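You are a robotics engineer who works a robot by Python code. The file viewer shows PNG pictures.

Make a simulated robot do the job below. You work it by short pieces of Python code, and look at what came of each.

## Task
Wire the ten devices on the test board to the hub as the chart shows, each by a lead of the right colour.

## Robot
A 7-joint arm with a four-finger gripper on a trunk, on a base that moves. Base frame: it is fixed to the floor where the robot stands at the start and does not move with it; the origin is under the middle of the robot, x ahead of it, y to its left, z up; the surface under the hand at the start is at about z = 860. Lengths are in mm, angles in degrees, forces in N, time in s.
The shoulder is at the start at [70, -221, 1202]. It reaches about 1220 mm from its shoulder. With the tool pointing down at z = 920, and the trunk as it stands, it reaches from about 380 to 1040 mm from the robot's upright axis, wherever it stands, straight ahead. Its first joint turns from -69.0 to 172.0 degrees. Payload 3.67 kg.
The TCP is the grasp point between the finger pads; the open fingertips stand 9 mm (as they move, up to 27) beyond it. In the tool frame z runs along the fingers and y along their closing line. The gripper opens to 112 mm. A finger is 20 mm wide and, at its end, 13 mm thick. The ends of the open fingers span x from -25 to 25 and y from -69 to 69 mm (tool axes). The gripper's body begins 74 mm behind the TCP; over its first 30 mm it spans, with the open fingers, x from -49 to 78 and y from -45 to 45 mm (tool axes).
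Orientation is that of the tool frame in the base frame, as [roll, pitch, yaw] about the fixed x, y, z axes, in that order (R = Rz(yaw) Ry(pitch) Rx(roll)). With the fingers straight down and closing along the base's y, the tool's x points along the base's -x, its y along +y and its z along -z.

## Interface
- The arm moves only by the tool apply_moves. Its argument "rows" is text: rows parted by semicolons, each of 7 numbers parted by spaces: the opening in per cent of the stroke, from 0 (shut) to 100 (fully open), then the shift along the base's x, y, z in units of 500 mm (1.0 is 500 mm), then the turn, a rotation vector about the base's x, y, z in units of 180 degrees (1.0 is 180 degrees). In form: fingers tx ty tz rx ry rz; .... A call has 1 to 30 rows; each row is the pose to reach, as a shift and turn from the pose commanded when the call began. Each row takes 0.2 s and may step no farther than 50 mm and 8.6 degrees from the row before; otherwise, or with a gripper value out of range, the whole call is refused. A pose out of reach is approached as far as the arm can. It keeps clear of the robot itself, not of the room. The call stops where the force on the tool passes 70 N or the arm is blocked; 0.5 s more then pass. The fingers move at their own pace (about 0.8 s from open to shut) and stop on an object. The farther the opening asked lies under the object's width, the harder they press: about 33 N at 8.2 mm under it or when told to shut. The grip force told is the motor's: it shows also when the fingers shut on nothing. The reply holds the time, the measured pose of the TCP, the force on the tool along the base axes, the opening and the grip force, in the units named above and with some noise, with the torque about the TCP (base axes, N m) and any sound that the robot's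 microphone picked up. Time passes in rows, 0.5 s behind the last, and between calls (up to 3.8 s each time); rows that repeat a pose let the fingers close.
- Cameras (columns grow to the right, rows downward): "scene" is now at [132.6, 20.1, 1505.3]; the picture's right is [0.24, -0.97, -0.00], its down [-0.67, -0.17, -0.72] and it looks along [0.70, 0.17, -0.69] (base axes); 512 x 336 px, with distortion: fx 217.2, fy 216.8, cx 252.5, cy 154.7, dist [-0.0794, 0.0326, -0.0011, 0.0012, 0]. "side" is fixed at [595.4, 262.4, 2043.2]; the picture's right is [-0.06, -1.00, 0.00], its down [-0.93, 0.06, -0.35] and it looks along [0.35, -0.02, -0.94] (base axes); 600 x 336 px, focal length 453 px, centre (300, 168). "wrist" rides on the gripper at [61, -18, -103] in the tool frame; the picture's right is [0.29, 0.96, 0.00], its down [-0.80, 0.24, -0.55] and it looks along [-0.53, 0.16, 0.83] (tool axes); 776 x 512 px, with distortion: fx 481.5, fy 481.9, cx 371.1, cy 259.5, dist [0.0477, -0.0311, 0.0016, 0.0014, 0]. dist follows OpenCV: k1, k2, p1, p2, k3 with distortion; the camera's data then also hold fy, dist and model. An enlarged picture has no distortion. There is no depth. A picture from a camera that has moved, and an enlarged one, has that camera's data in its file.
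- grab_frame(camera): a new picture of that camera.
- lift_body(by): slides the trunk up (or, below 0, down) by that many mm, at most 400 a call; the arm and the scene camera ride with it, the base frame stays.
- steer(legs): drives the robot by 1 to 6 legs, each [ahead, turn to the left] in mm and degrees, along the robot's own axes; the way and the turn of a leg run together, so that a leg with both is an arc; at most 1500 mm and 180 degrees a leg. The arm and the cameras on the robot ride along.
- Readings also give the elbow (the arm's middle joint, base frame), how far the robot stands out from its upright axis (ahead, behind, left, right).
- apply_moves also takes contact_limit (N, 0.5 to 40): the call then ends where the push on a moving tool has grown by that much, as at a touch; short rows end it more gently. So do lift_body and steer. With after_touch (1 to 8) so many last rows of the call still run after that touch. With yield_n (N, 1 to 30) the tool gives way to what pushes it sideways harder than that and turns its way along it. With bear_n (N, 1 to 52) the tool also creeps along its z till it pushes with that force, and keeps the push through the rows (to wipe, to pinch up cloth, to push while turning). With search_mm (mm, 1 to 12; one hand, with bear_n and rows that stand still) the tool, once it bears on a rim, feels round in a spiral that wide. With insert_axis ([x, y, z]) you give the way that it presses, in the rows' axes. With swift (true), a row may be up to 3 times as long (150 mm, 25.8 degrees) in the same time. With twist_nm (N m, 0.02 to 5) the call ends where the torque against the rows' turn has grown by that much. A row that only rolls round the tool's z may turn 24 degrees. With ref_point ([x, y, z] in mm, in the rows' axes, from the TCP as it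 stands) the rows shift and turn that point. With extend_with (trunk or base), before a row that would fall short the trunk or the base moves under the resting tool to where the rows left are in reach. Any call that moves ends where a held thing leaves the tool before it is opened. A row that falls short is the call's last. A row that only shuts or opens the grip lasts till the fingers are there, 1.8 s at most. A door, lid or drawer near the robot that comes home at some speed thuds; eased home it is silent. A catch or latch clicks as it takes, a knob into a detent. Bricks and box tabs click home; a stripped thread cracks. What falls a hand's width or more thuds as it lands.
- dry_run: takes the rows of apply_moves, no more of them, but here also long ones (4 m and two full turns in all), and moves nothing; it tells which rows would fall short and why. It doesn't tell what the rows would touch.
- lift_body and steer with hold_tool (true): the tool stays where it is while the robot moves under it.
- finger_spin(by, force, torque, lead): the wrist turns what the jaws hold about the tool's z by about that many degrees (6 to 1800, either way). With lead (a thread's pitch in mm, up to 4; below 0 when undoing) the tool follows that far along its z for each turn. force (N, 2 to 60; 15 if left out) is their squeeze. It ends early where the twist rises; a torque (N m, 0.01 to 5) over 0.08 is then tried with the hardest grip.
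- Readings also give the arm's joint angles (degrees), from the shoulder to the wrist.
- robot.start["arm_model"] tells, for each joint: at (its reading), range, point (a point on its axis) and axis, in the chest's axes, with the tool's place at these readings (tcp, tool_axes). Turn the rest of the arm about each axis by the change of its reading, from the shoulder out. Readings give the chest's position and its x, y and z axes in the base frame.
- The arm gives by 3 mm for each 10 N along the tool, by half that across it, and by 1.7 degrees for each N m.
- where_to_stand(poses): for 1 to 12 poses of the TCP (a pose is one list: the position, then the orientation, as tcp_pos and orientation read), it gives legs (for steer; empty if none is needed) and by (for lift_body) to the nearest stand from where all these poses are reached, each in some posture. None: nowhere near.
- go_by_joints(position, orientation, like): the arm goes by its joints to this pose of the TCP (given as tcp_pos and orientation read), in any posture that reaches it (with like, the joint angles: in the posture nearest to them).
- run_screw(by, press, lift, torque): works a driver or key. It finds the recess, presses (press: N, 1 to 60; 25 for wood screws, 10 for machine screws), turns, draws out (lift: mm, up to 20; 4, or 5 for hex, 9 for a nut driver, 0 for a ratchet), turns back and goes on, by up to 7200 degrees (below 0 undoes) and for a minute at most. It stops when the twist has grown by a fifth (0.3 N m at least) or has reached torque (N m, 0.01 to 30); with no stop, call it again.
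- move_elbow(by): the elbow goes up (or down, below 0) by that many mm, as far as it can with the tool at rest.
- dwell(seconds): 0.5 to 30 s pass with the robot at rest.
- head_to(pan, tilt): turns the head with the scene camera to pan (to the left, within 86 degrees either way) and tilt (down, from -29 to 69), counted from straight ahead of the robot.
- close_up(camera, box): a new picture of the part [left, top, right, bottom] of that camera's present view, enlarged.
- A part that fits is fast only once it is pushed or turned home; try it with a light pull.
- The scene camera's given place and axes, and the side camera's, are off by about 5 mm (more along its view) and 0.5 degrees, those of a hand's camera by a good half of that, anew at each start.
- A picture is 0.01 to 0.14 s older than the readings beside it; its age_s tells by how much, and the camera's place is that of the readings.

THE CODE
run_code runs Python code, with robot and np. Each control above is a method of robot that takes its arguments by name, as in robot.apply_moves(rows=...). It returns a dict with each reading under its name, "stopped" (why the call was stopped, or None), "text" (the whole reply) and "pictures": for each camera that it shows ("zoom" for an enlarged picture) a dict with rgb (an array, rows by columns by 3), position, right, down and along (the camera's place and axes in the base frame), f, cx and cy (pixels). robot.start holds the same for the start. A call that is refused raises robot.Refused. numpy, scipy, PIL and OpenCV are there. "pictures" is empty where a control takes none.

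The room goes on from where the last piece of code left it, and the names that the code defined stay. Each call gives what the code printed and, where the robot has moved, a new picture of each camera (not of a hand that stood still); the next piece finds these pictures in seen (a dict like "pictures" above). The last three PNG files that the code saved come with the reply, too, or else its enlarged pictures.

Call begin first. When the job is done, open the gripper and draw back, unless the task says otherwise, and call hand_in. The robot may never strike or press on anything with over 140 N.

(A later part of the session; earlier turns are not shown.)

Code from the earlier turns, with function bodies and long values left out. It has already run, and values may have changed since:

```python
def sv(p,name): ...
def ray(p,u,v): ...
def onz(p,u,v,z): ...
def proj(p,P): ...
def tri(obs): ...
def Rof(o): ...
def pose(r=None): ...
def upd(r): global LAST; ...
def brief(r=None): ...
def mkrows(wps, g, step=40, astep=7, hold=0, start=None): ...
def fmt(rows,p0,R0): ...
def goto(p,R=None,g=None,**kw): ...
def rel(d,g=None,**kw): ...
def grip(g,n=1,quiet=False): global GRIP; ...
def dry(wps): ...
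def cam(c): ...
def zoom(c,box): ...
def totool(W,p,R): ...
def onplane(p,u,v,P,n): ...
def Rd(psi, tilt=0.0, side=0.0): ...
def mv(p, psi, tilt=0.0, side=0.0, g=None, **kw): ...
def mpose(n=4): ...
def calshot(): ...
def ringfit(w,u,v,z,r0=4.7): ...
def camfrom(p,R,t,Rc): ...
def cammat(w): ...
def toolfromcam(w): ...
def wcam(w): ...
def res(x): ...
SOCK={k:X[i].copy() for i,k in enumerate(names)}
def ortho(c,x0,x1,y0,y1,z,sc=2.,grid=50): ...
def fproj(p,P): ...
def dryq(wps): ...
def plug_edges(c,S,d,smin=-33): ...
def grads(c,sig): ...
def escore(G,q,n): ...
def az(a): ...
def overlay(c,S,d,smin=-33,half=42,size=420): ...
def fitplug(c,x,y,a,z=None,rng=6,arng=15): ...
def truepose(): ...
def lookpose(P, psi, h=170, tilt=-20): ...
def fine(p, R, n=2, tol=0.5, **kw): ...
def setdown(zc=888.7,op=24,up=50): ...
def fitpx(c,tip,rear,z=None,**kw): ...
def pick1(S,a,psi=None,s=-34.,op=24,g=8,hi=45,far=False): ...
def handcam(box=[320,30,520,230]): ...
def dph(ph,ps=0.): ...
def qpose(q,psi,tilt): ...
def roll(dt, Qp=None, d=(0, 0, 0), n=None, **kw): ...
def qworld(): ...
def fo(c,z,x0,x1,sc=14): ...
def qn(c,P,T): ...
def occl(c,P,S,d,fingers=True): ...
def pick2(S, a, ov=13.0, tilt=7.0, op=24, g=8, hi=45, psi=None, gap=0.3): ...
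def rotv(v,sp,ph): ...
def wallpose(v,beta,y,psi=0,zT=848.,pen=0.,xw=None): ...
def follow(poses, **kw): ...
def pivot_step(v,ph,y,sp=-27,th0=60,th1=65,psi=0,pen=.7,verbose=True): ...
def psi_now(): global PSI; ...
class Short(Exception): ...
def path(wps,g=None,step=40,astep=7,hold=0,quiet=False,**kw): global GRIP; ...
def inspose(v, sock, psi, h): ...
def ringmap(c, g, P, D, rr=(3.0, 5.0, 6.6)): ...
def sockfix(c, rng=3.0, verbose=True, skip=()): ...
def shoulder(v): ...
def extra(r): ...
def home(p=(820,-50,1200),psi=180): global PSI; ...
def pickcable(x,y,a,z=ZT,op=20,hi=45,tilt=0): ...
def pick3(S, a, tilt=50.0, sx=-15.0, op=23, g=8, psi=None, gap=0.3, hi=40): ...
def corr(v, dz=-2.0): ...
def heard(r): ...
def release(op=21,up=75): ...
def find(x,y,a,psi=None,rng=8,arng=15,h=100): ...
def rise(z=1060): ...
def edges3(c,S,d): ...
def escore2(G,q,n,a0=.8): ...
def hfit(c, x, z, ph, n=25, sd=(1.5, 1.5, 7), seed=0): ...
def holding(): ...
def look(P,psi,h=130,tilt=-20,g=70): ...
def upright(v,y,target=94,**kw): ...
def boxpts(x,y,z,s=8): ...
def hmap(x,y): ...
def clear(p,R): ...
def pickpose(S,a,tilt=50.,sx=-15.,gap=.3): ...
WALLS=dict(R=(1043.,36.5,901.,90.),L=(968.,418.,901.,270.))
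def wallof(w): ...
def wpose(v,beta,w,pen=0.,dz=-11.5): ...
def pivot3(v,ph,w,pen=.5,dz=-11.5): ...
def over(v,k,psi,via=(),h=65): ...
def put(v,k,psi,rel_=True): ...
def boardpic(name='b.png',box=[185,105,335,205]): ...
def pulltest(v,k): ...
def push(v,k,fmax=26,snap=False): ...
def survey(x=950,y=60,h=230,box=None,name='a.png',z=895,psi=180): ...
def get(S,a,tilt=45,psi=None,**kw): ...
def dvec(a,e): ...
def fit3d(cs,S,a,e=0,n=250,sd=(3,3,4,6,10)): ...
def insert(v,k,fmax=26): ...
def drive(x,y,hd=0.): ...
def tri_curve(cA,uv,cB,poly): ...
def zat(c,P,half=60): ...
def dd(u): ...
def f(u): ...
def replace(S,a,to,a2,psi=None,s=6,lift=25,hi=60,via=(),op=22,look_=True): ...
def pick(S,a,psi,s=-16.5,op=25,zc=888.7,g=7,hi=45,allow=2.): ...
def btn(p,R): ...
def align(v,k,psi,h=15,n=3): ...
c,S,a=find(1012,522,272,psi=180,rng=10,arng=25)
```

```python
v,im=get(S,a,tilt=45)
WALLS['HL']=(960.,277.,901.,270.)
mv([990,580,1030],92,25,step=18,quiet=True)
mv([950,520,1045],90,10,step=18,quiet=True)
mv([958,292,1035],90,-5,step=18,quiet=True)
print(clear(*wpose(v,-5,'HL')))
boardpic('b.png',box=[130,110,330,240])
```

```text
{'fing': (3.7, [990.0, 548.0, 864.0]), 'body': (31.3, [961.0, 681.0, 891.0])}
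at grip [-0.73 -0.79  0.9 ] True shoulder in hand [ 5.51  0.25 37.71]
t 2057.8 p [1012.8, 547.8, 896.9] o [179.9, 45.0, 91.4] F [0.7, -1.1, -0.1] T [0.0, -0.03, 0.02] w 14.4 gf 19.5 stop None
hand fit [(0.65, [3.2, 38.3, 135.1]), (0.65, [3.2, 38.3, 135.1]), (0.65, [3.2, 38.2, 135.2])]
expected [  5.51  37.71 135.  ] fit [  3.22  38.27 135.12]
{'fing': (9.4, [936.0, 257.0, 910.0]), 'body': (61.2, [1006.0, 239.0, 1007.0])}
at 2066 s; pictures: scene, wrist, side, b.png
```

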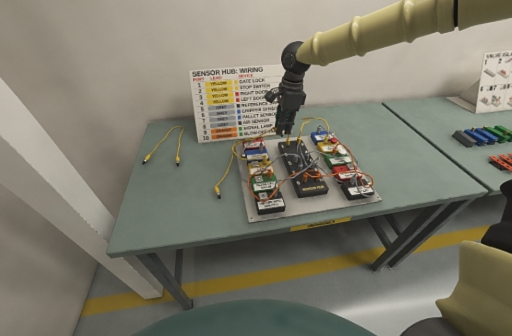

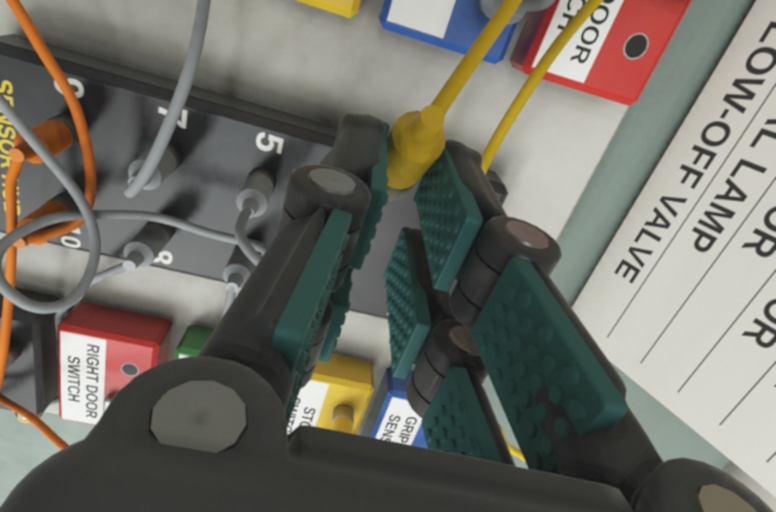

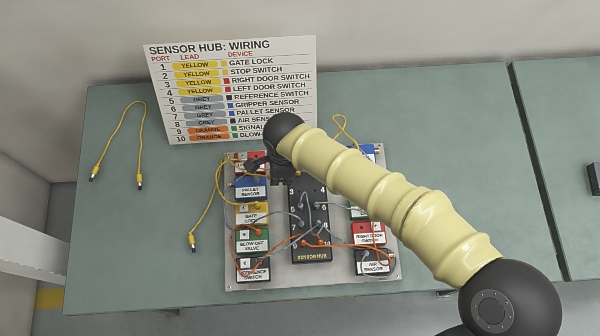

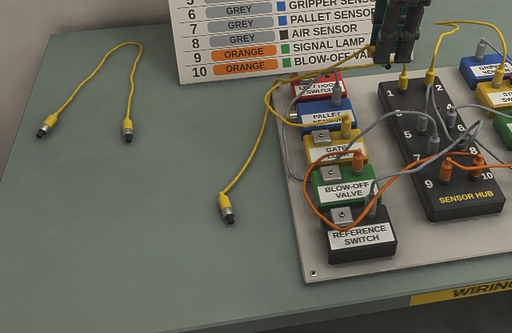

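```python
v,im=upright(v,'HL'); sv(im,'a.png'); print(v)
v,im=over(v,'L1',90,via=[(1000,300,1045,90),(1066,335,1045,90)]); print(v)
boardpic('b.png',box=[170,110,320,215])
```

```text
F [0.4, -0.1, 0.4] 14.4 5.1
hand fit [(0.61, [17.2, 43.9, 89.4]), (0.61, [17.2, 43.9, 89.3]), (0.61, [17.2, 43.9, 89.3])]
wanted [14.78 43.55 94.  ] got [17.22 43.89 89.37]
hand fit [(0.55, [17.2, 43.7, 89.6]), (0.55, [17.2, 43.6, 89.6]), (0.55, [17.2, 43.7, 89.6])]
[17.21 43.68 89.58]
clear {'fing': (21.8, [1041.0, 368.0, 923.0]), 'body': (108.5, [1059.0, 408.0, 1020.0])}
hand fit [(0.57, [17.2, 44.0, 89.6]), (0.57, [17.2, 44.0, 89.6]), (0.57, [17.1, 44.0, 89.6])]
[17.15 43.99 89.56]
at 2082 s; pictures: scene, wrist, side, a.png, b.png
```

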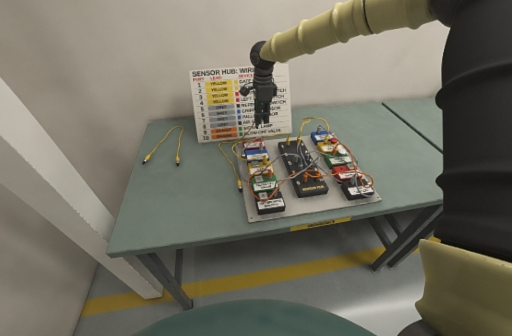

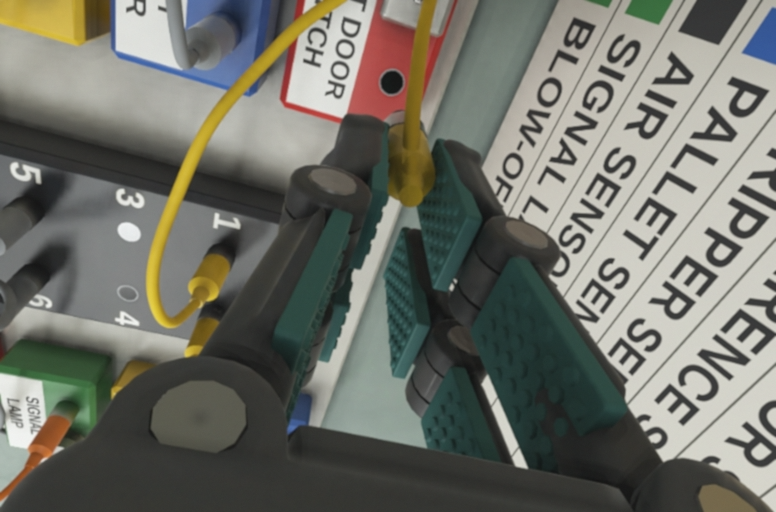

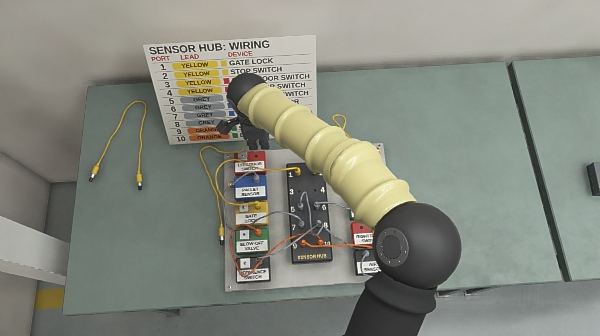

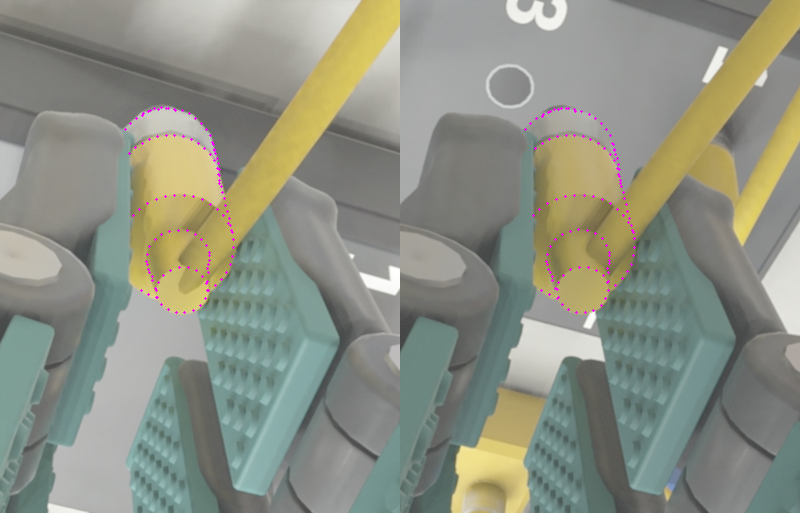

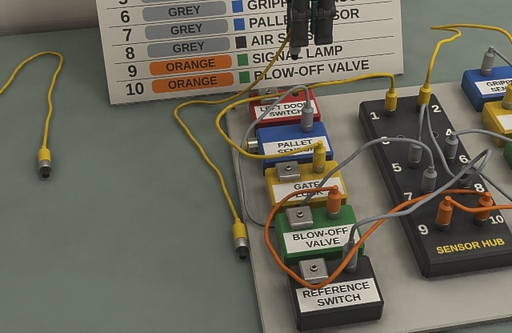

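```python
ok=put(v,'L1',90)
if ok:
    rise(1100); mv([1000,480,1150],130,0,quiet=True); c=survey(950,520,h=250,box=(760,1150,340,720),z=866,name='a.png')
```

```text
{'h4': ([-0.4, 0.6], 21), 'L1': ([-0.3, 0.3], 28)}
hover fix [-0.37  0.45  0.  ]
{'h3': ([0.8, -0.6], 34)}
align err [ 1.5   1.   -0.62] tilt err [-0.08  0.21  0.14]
t 2087.7 p [1065.0, 342.4, 951.0] psi 90 F [-1.2, 1.6, -0.9] w 14.4 gf 32.3 stopped in row 9: the force on the tool changed by as much as was aske []
first stop [ 0.29 -0.15  7.32] [-1.2, 1.6, -0.9] []
push [3.0, 3.0, 4.3, 5.3, 6.1, 8.1, 9.5, (8.1, 'heard: snap'), 8.8, 10.2, 13.5, 16.3] [-4.2, 3.0, 16.3] [ 0.69 -0.16 -1.36]
pull [6.4, 3.1, -0.2, -1.8, -2.7] [ 0.09  0.58 -0.23]
L1 seated
at 2109 s; pictures: scene, wrist, side, a.png
```

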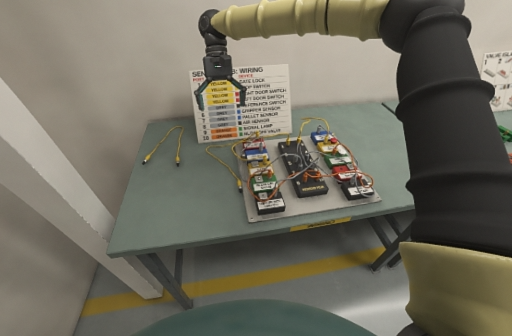

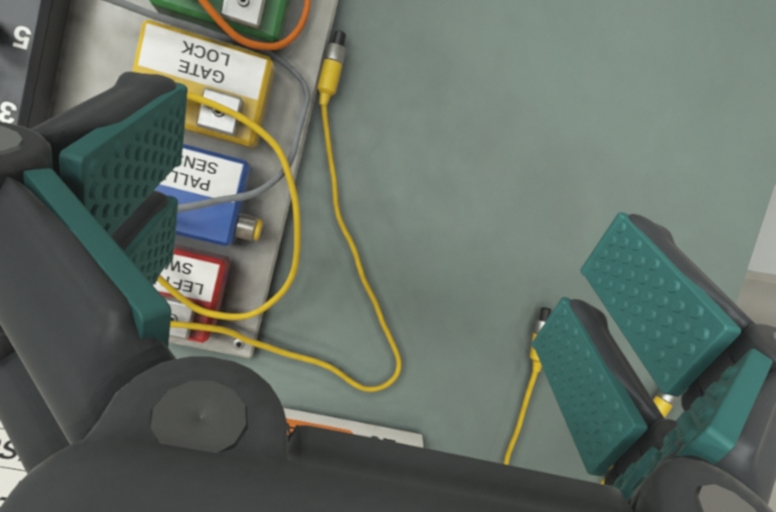

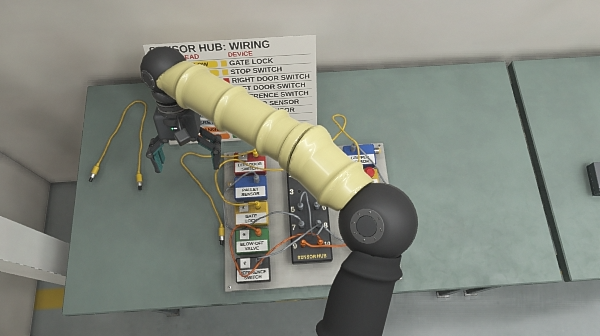

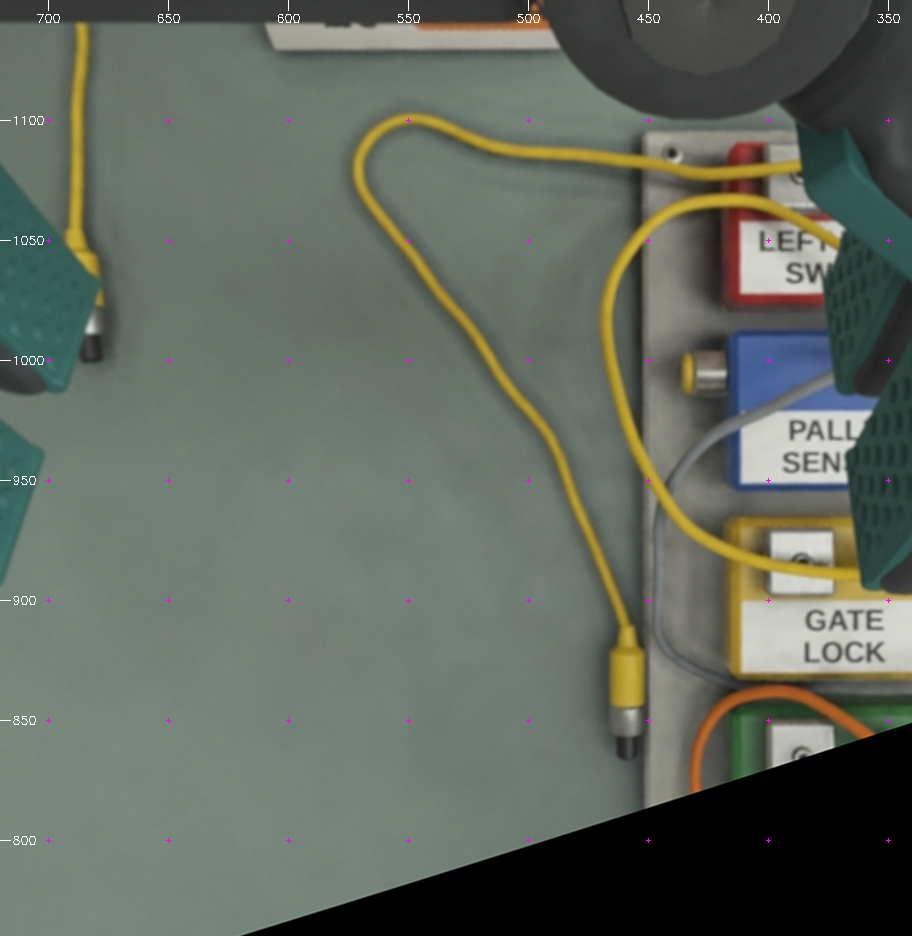

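```python
c=look([940,490,867],180,h=120,tilt=-20)
sv(ortho(c,820,1010,420,580,863,4,grid=25),'a.png')
```

```text
at 2112 s; pictures: scene, wrist, side, a.png
```

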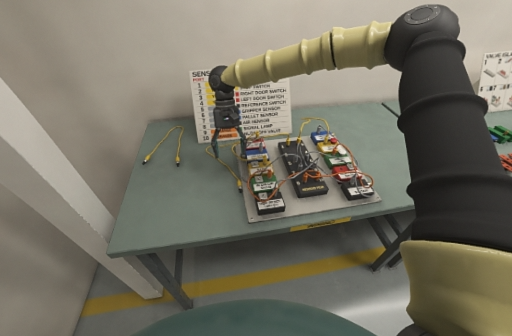

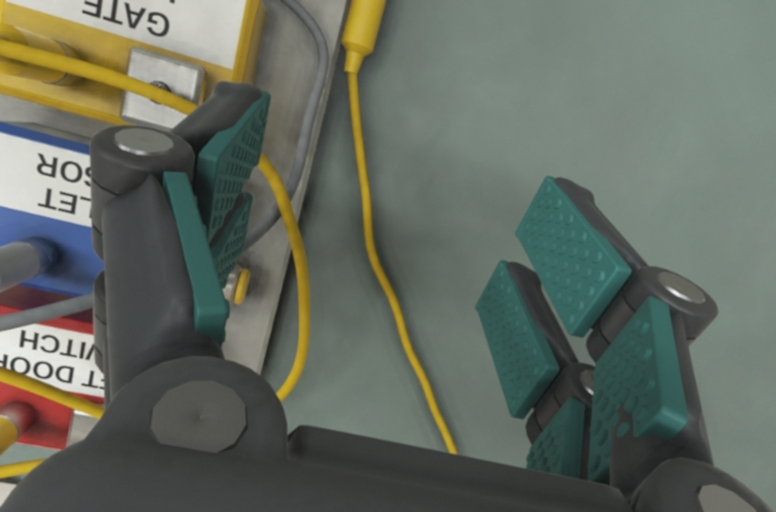

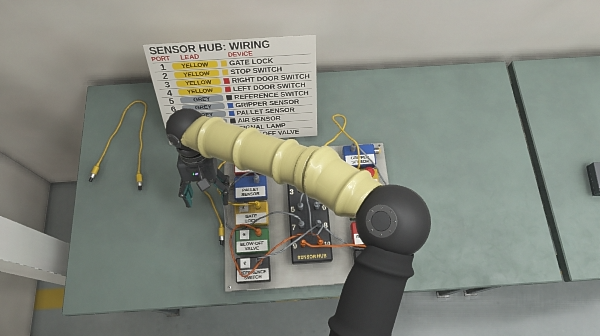

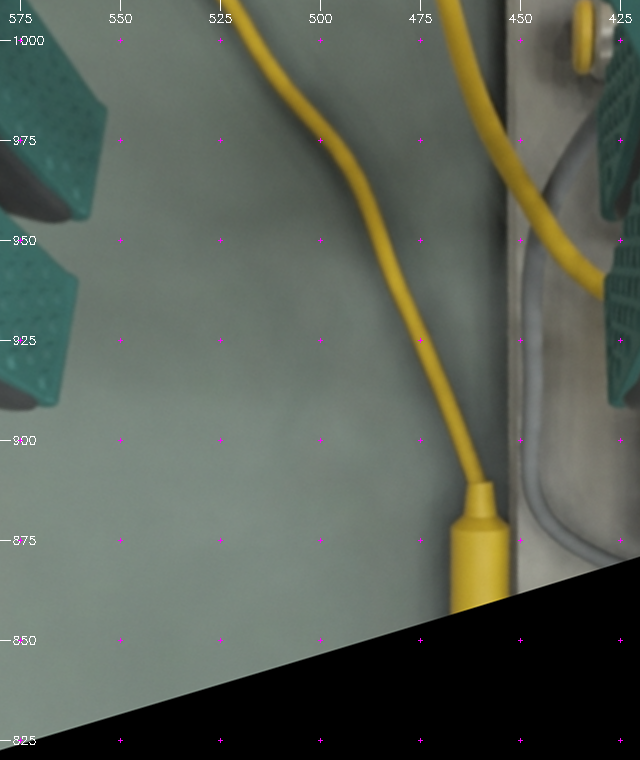

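```python
mv([953,495,1010],201,0,g=14,quiet=True)
pickcable(955,486,201,op=14,hi=90)
rel([0,0,4],step=4,quiet=True)
mv([950,545,892],185,step=10,quiet=True)
mv([955,615,892],165,step=12,quiet=True)
rel([0,0,-3],step=3,quiet=True); grip(20,2,True); rel([0,0,50],step=15,quiet=True); rise(1000)
c=survey(920,590,h=200,box=(780,1130,440,760),z=866,name='a.png')
```

```text
t 2117.7 p [954.7, 485.0, 887.1] psi 202 F [-0.4, -0.1, 0.4] w 16.0 gf 0.0 stopped in row 6: the force on the tool changed by as much as was aske []
t 2118.6 p [955.0, 484.7, 887.0] o [-179.7, -0.3, -158.5] F [0.5, 0.6, 0.7] T [0.0, -0.01, -0.01] w 3.9 gf 33.9 stop None
at 2129 s; pictures: scene, wrist, side, a.png
```

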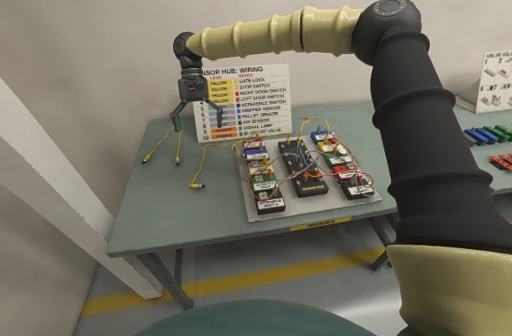

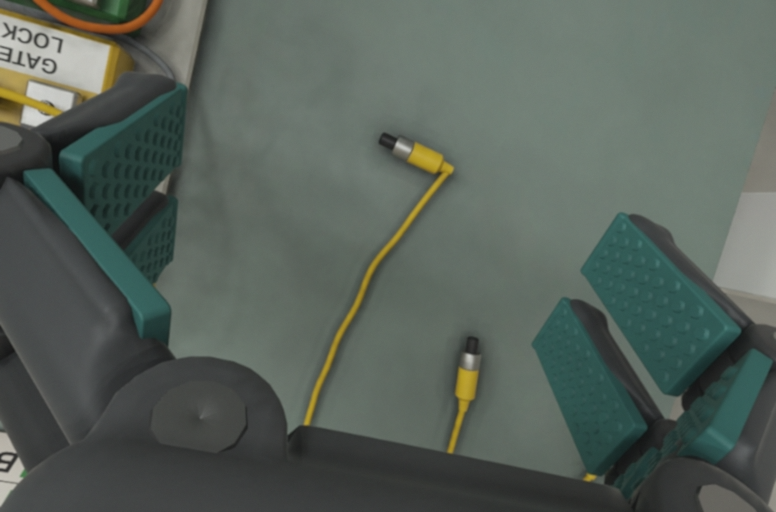

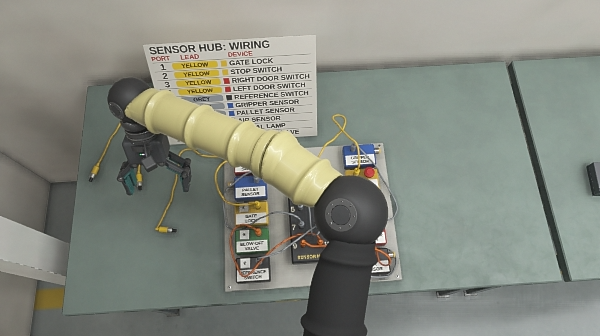

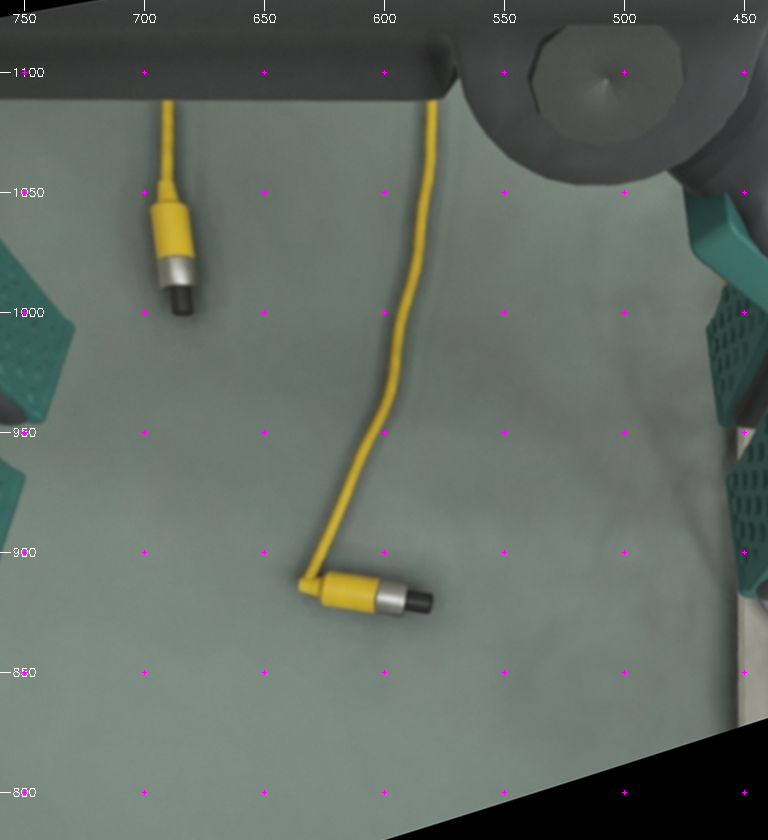

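```python
c,S,a=find(880,591,262,psi=180,rng=8,arng=15)
v,im=get(S,a,tilt=45); sv(im,'a.png')
mv([900,580,1040],85,20,step=18,quiet=True)
mv([950,470,1090],90,5,step=18,quiet=True)
mv([958,292,1060],90,-5,step=18,quiet=True)
boardpic('b.png',box=[170,100,330,215])
```

```text
plug [881.01 589.   867.2 ] 261.1 2.29
{'fing': (3.7, [861.0, 618.0, 864.0]), 'body': (31.3, [857.0, 754.0, 891.0])}
at grip [ 0.7   1.65 -0.01] False shoulder in hand [ 2.97 -1.08 38.84]
t 2142.8 p [886.2, 613.8, 896.8] o [179.7, 44.7, 81.0] F [0.2, -0.5, -0.1] T [0.02, 0.03, -0.03] w 14.6 gf 17.9 stop None
hand fit [(0.65, [2.1, 39.4, 136.0]), (0.65, [2.1, 39.4, 136.1]), (0.65, [2.1, 39.4, 136.1])]
expected [  2.97  38.84 135.  ] fit [  2.14  39.38 136.03]
at 2151 s; pictures: scene, wrist, side, a.png, b.png
```

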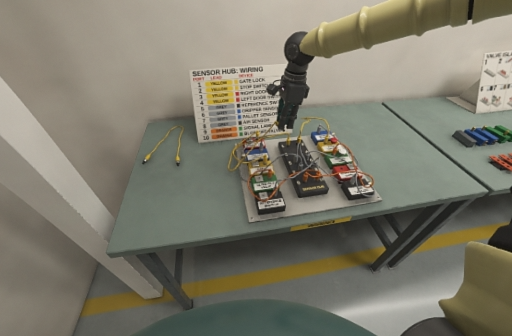

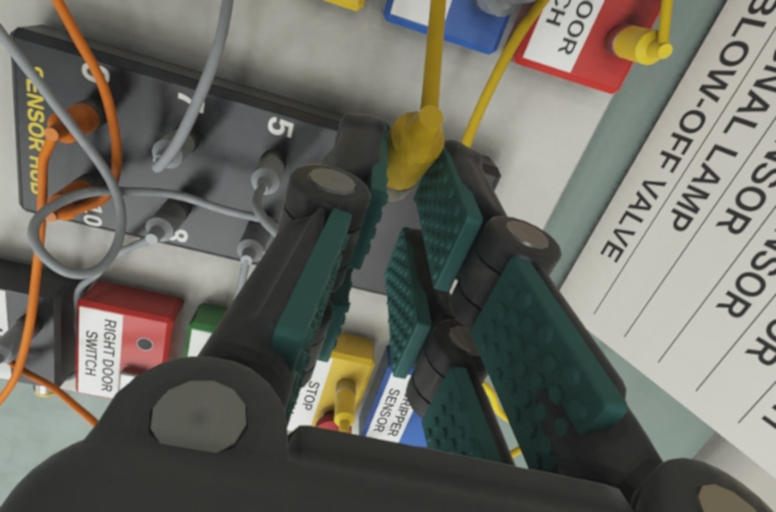

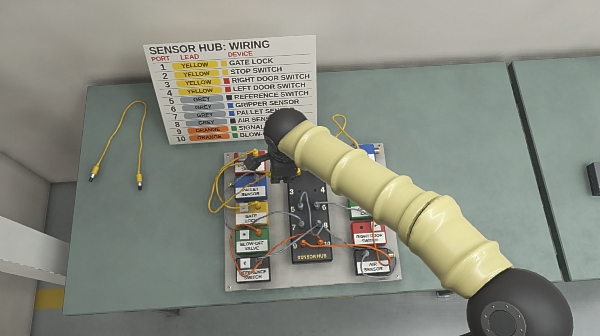

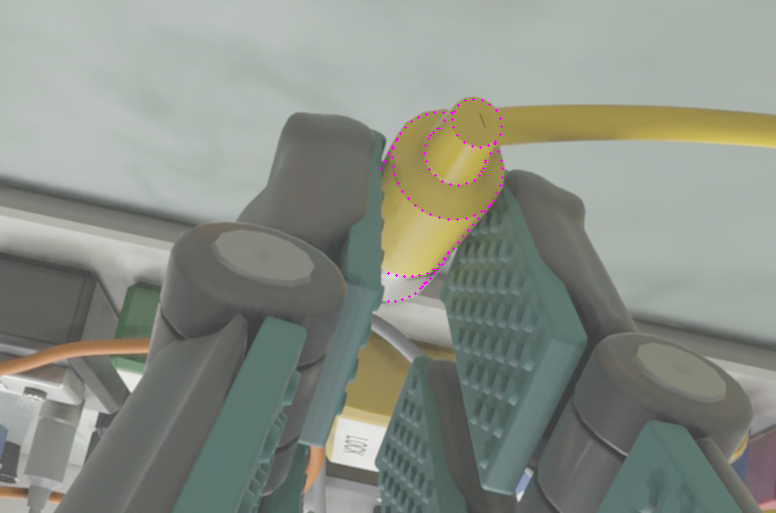

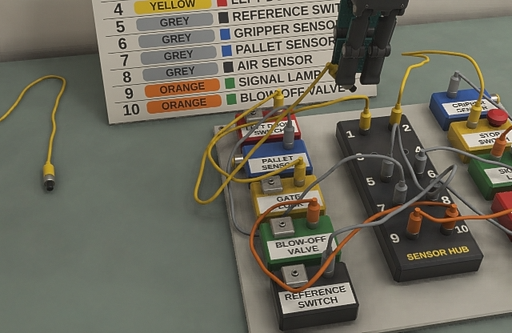

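```python
v,im=upright(v,'HL',target=96); sv(im,'a.png'); print(v)
for ps in (90,70,55,45):
    p,R=inspose(v,SOCK['h4'],ps,0); print(ps,clear(p,R)); dry([(p+[0,0,90],R),(p,R)])
v,im=over(v,'h4',90,via=[(975,230,1050,90)]); print(v)
boardpic('b.png',box=[200,100,340,200])
```

```text
F [0.5, -0.4, -0.4] 14.6 4.7
hand fit [(0.54, [15.7, 44.5, 93.5]), (0.54, [15.7, 44.5, 93.5]), (0.54, [15.8, 44.5, 93.5])]
wanted [14.44 45.38 96.  ] got [15.73 44.48 93.54]
hand fit [(0.57, [16.0, 44.0, 93.3]), (0.57, [16.1, 43.9, 93.3]), (0.57, [16.1, 43.9, 93.3])]
[16.03 43.97 93.34]
90 {'fing': (20.2, [934.0, 173.0, 921.0]), 'body': (75.1, [914.0, 202.0, 1021.0])}
every row is in reach
70 {'fing': (19.7, [921.0, 175.0, 921.0]), 'body': (74.2, [910.0, 204.0, 1020.0])}
every row is in reach
55 {'fing': (17.4, [913.0, 200.0, 963.0]), 'body': (73.3, [902.0, 204.0, 1019.0])}
every row is in reach
45 {'fing': (-24.8, [917.0, 200.0, 921.0]), 'body': (72.9, [903.0, 203.0, 1019.0])}
every row is in reach
clear {'fing': (20.2, [934.0, 173.0, 921.0]), 'body': (75.1, [914.0, 202.0, 1021.0])}
hand fit [(0.58, [16.1, 44.1, 93.1]), (0.58, [16.1, 44.1, 93.1]), (0.58, [16.1, 44.2, 93.1])]
[16.13 44.13 93.14]
at 2165 s; pictures: scene, wrist, side, a.png, b.png
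```

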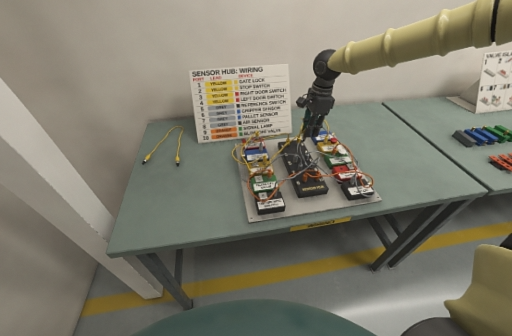

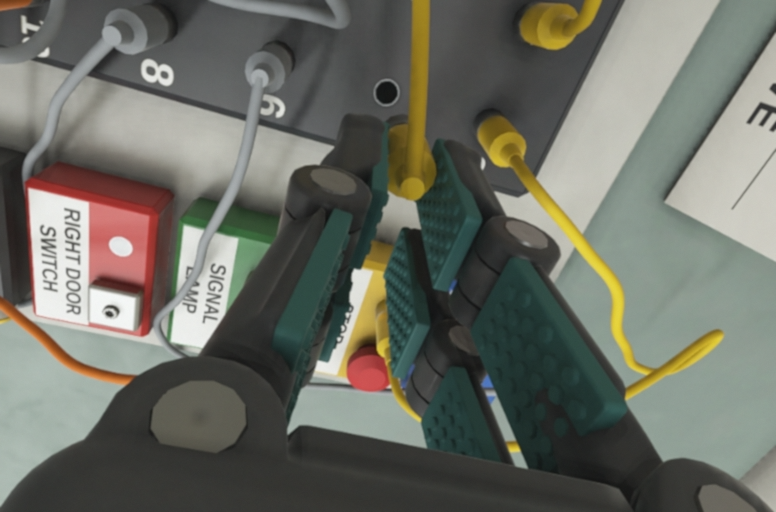

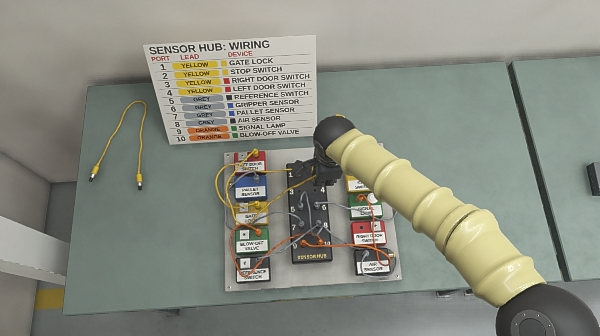

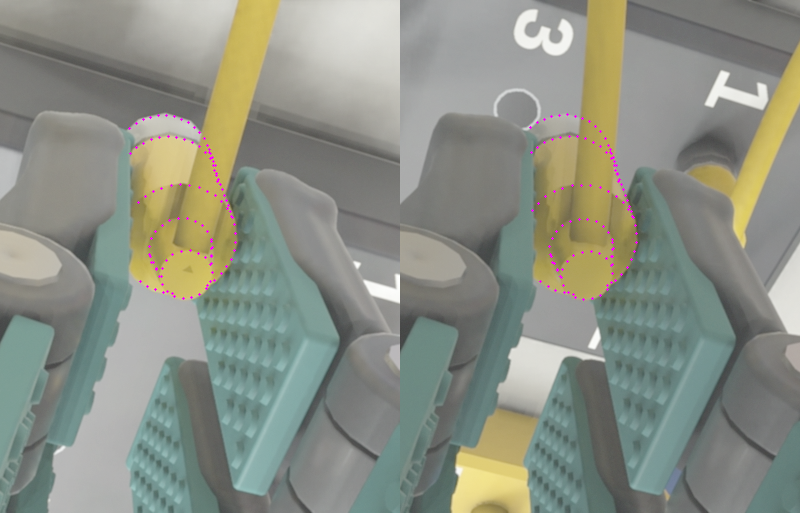

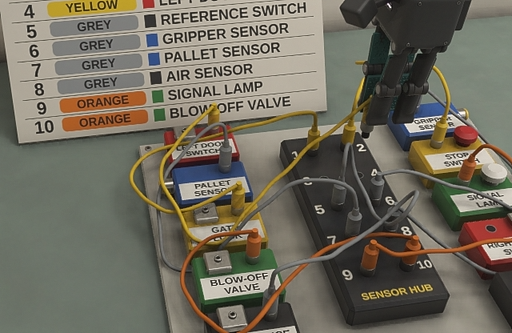

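```python
v,im=over(v,'h4',118,h=45); print(v)
boardpic('b.png',box=[230,110,340,200])
```

```text
clear {'fing': (18.1, [1000.0, 202.0, 964.0]), 'body': (74.0, [1004.0, 201.0, 1020.0])}
hand fit [(0.56, [15.8, 44.5, 93.6]), (0.56, [15.8, 44.5, 93.6]), (0.56, [15.8, 44.5, 93.6])]
[15.77 44.5  93.63]
at 2167 s; pictures: scene, wrist, side, b.png
```

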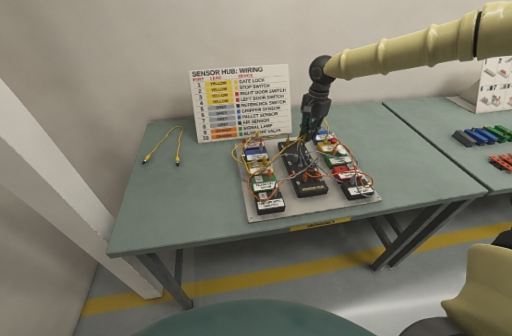

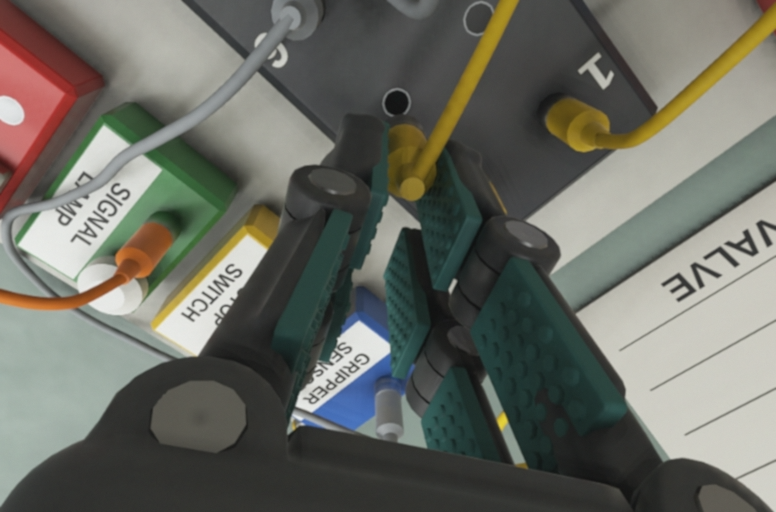

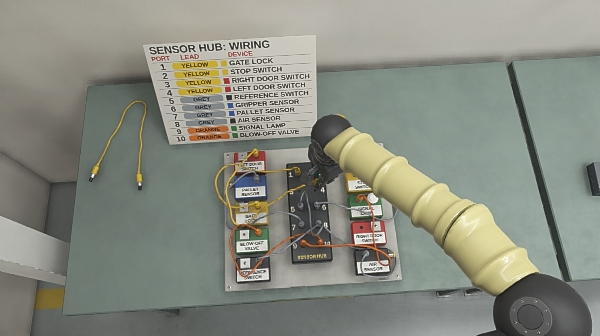

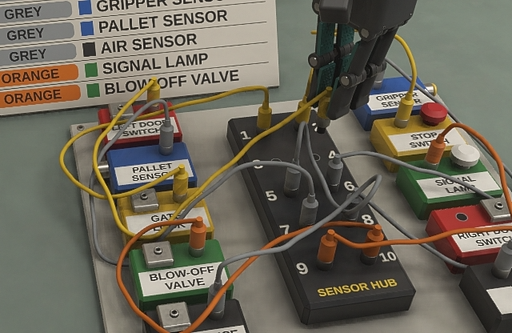

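```python
v=np.array([16.0,44.3,93.3])
p,R=inspose(v,SOCK['h4'],112,45); mv(p,112,90-v[2],step=15,quiet=True,hold=1)
ok=put(v,'h4',112)
if ok:
    rise(1130); c=survey(940,290,h=230,box=(800,1110,120,500),z=901,name='a.png'); boardpic('b.png',box=[230,110,340,200])
```

```text
{'h4': ([-0.4, -0.1], 42)}
hover fix [-0.45 -0.15  0.  ]
{}
align err [ 1.13  1.61 -0.74] tilt err [ 0.3  -0.05  0.22]
t 2172.3 p [965.7, 189.5, 953.0] psi 112 F [-1.8, -1.7, -0.4] w 14.1 gf 32.9 stopped in row 6: the force on the tool changed by as much as was aske []
first stop [0.21 0.4  9.09] [-1.8, -1.7, -0.4] []
search ['the tool went since the first touch: [1.8, -0.1, -5.4]', 'stopped in row 5: it sank and bears again, or is held from two sides; the commanded pose is now the measured one'] [-1.4, -1.9, -0.3] [1.68 2.14 1.93]
push [5.1, 5.3, 9.8, (10.0, 'heard: snap'), 11.4, 13.2, 18.6] [-3.4, -5.7, 18.6] [ 0.84  1.1  -0.81]
pull [5.5, 2.5, 1.2, -1.1, -4.9] [ 0.5   1.75 -0.33]
h4 seated
at 2205 s; pictures: scene, wrist, side, a.png, b.png
```

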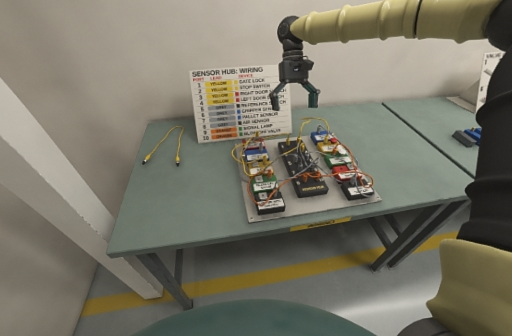

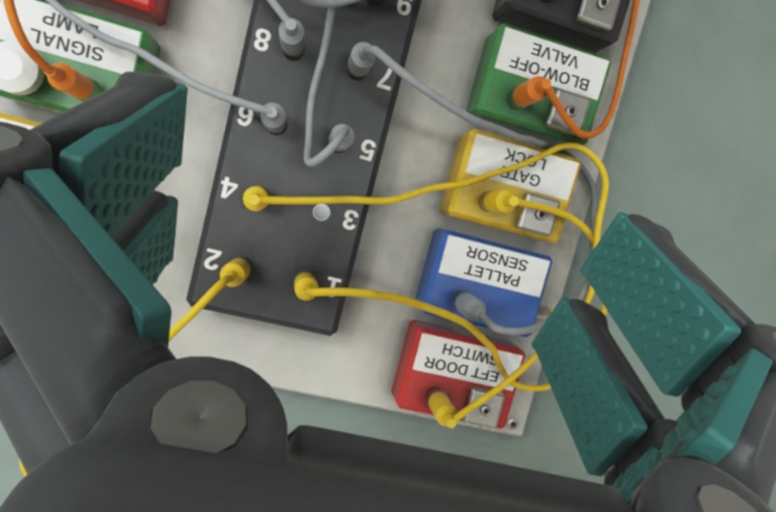

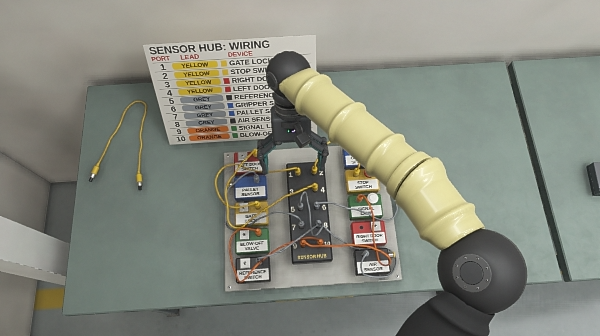

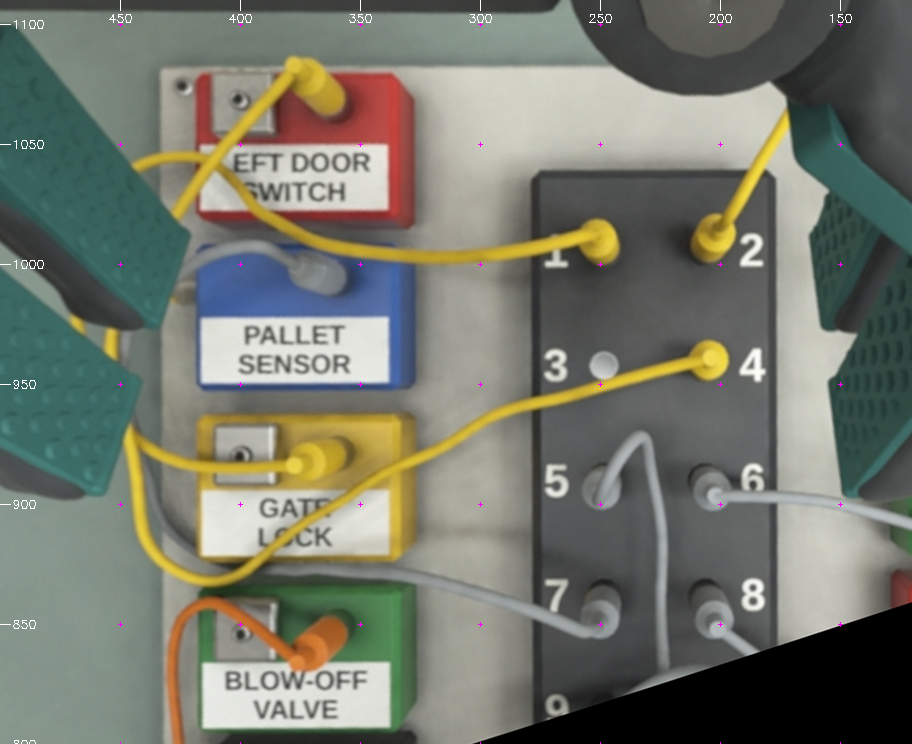

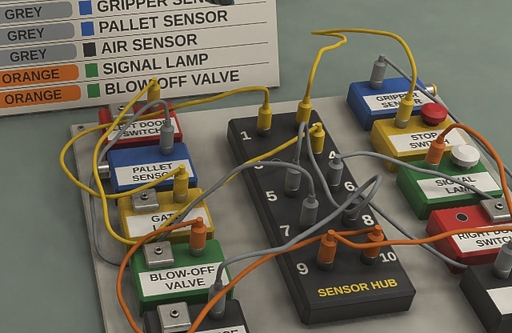

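```python
mv([1000,640,1130],180,-15,quiet=True)
c,S,a=find(1043,818,160,psi=180,rng=9,arng=15)
replace(S,a,(900,770),178,s=4,lift=20,op=21,via=[(1000,790,910,170)],look_=False)
c=survey(990,690,h=280,box=(780,1230,480,870),z=866,name='a.png')
```

```text
plug [1042.45  817.4   867.2 ] 161.3 2.31
t 2216.8 p [1037.5, 819.2, 889.0] o [179.9, 0.0, 161.5] F [1.1, -0.2, 0.2] T [0.0, 0.03, 0.02] w 15.1 gf 19.9 stop None
at 2229 s; pictures: scene, wrist, side, a.png
```

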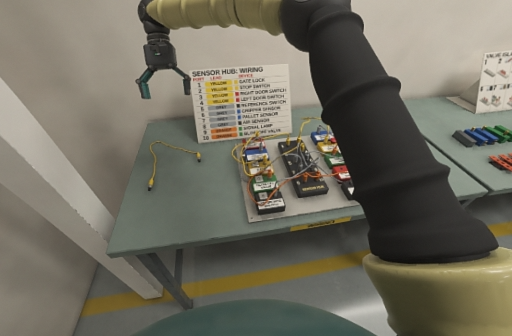

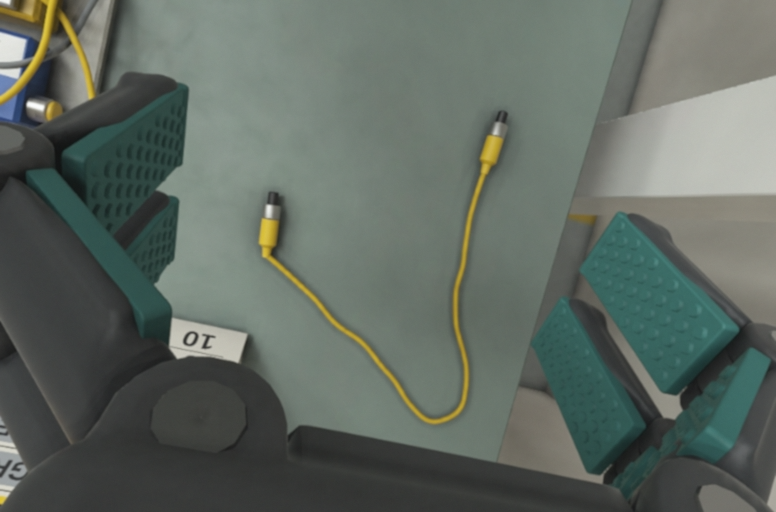

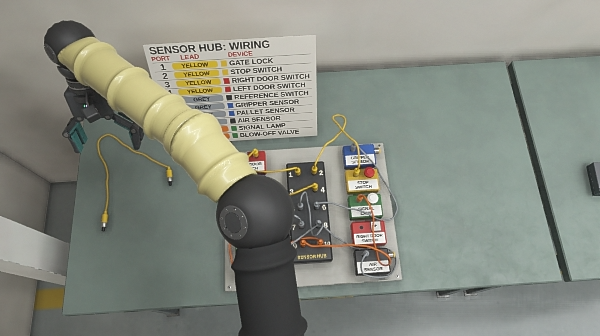

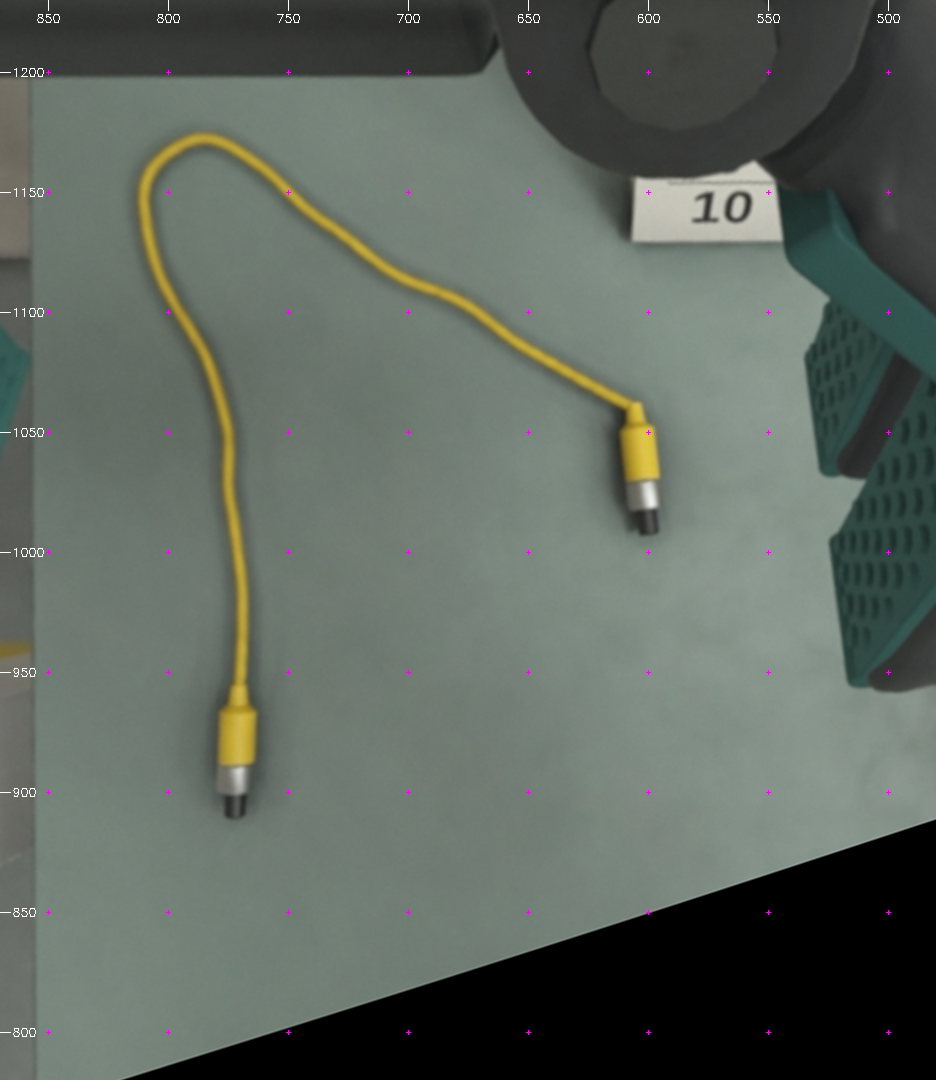

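```python
c,S,a=find(1018,601,186,psi=180,rng=9,arng=15)
replace(S,a,(1020,540),268,s=-4,lift=20,op=21,via=[(1020,575,910,228)],look_=False)
c,S,a=find(1020,540,265,psi=180,rng=12,arng=35)
sv(overlay(c,S,az(a)),'a.png'); print(clear(*pickpose(S,a,45)))
```

```text
plug [1017.87  602.32  867.2 ] 186.9 2.31
t 2236.1 p [1021.8, 602.9, 889.9] o [179.7, -0.2, -173.0] F [-0.3, 0.7, 0.1] T [-0.01, 0.02, -0.02] w 14.8 gf 19.8 stop None
plug [1021.59  538.68  867.2 ] 267.4 2.41
{'fing': (3.7, [998.0, 565.0, 864.0]), 'body': (31.3, [980.0, 700.0, 891.0])}
at 2250 s; pictures: scene, wrist, side, a.png
```

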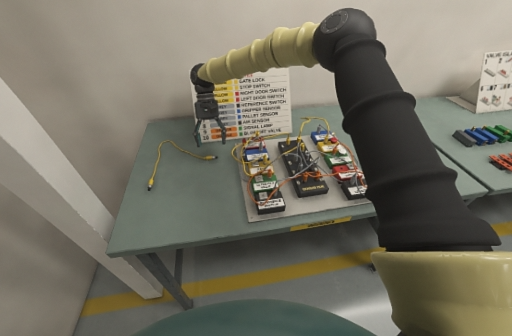

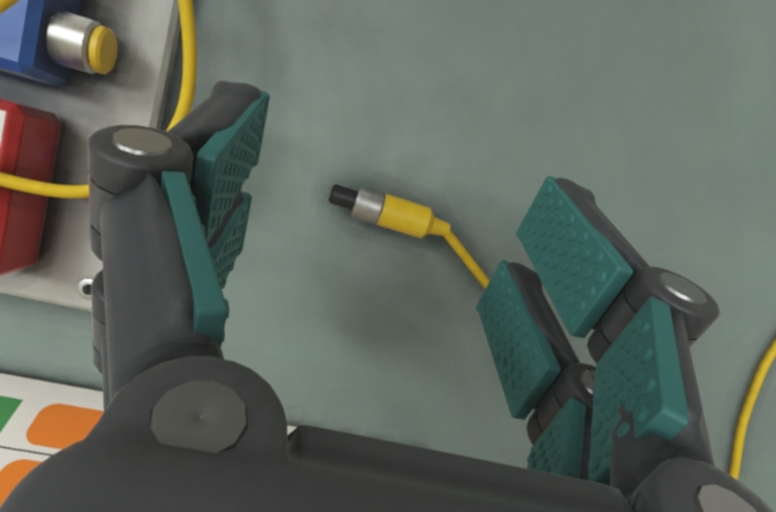

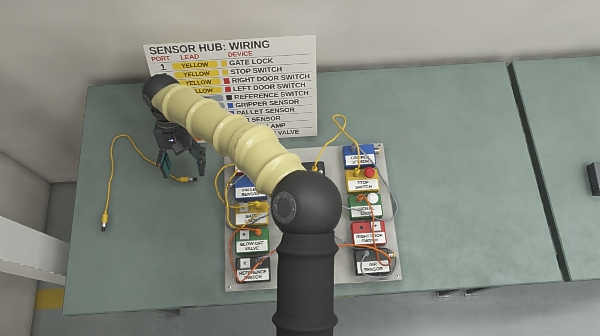

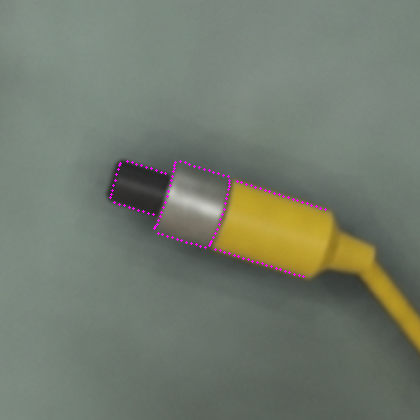

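```python
v,im=get(S,a,tilt=45)
WALLS['HL']=(971.,277.,901.,270.)
mv([990,560,1030],90,25,step=18,quiet=True)
mv([965,480,1045],90,8,step=18,quiet=True)
mv([969,292,1030],90,-5,step=18,quiet=True,hold=1)
print(clear(*wpose(v,-5,'HL')))
boardpic('b.png',box=[130,110,330,240])
```

```text
{'fing': (3.7, [998.0, 565.0, 864.0]), 'body': (31.3, [980.0, 700.0, 891.0])}
at grip [-0.29  1.27  0.38] True shoulder in hand [ 3.88 -0.07 38.76]
t 2261.3 p [1022.1, 563.5, 897.8] o [-179.3, 45.3, 87.8] F [0.3, 0.2, 0.0] T [-0.01, 0.02, 0.02] w 14.3 gf 17.0 stop None
hand fit [(0.66, [2.5, 39.5, 134.4]), (0.66, [2.5, 39.6, 134.3]), (0.66, [2.6, 39.5, 134.3])]
expected [  3.88  38.76 135.  ] fit [  2.55  39.47 134.35]
{'fing': (7.4, [998.0, 252.0, 953.0]), 'body': (62.6, [1002.0, 240.0, 1009.0])}
at 2268 s; pictures: scene, wrist, side, b.png
```

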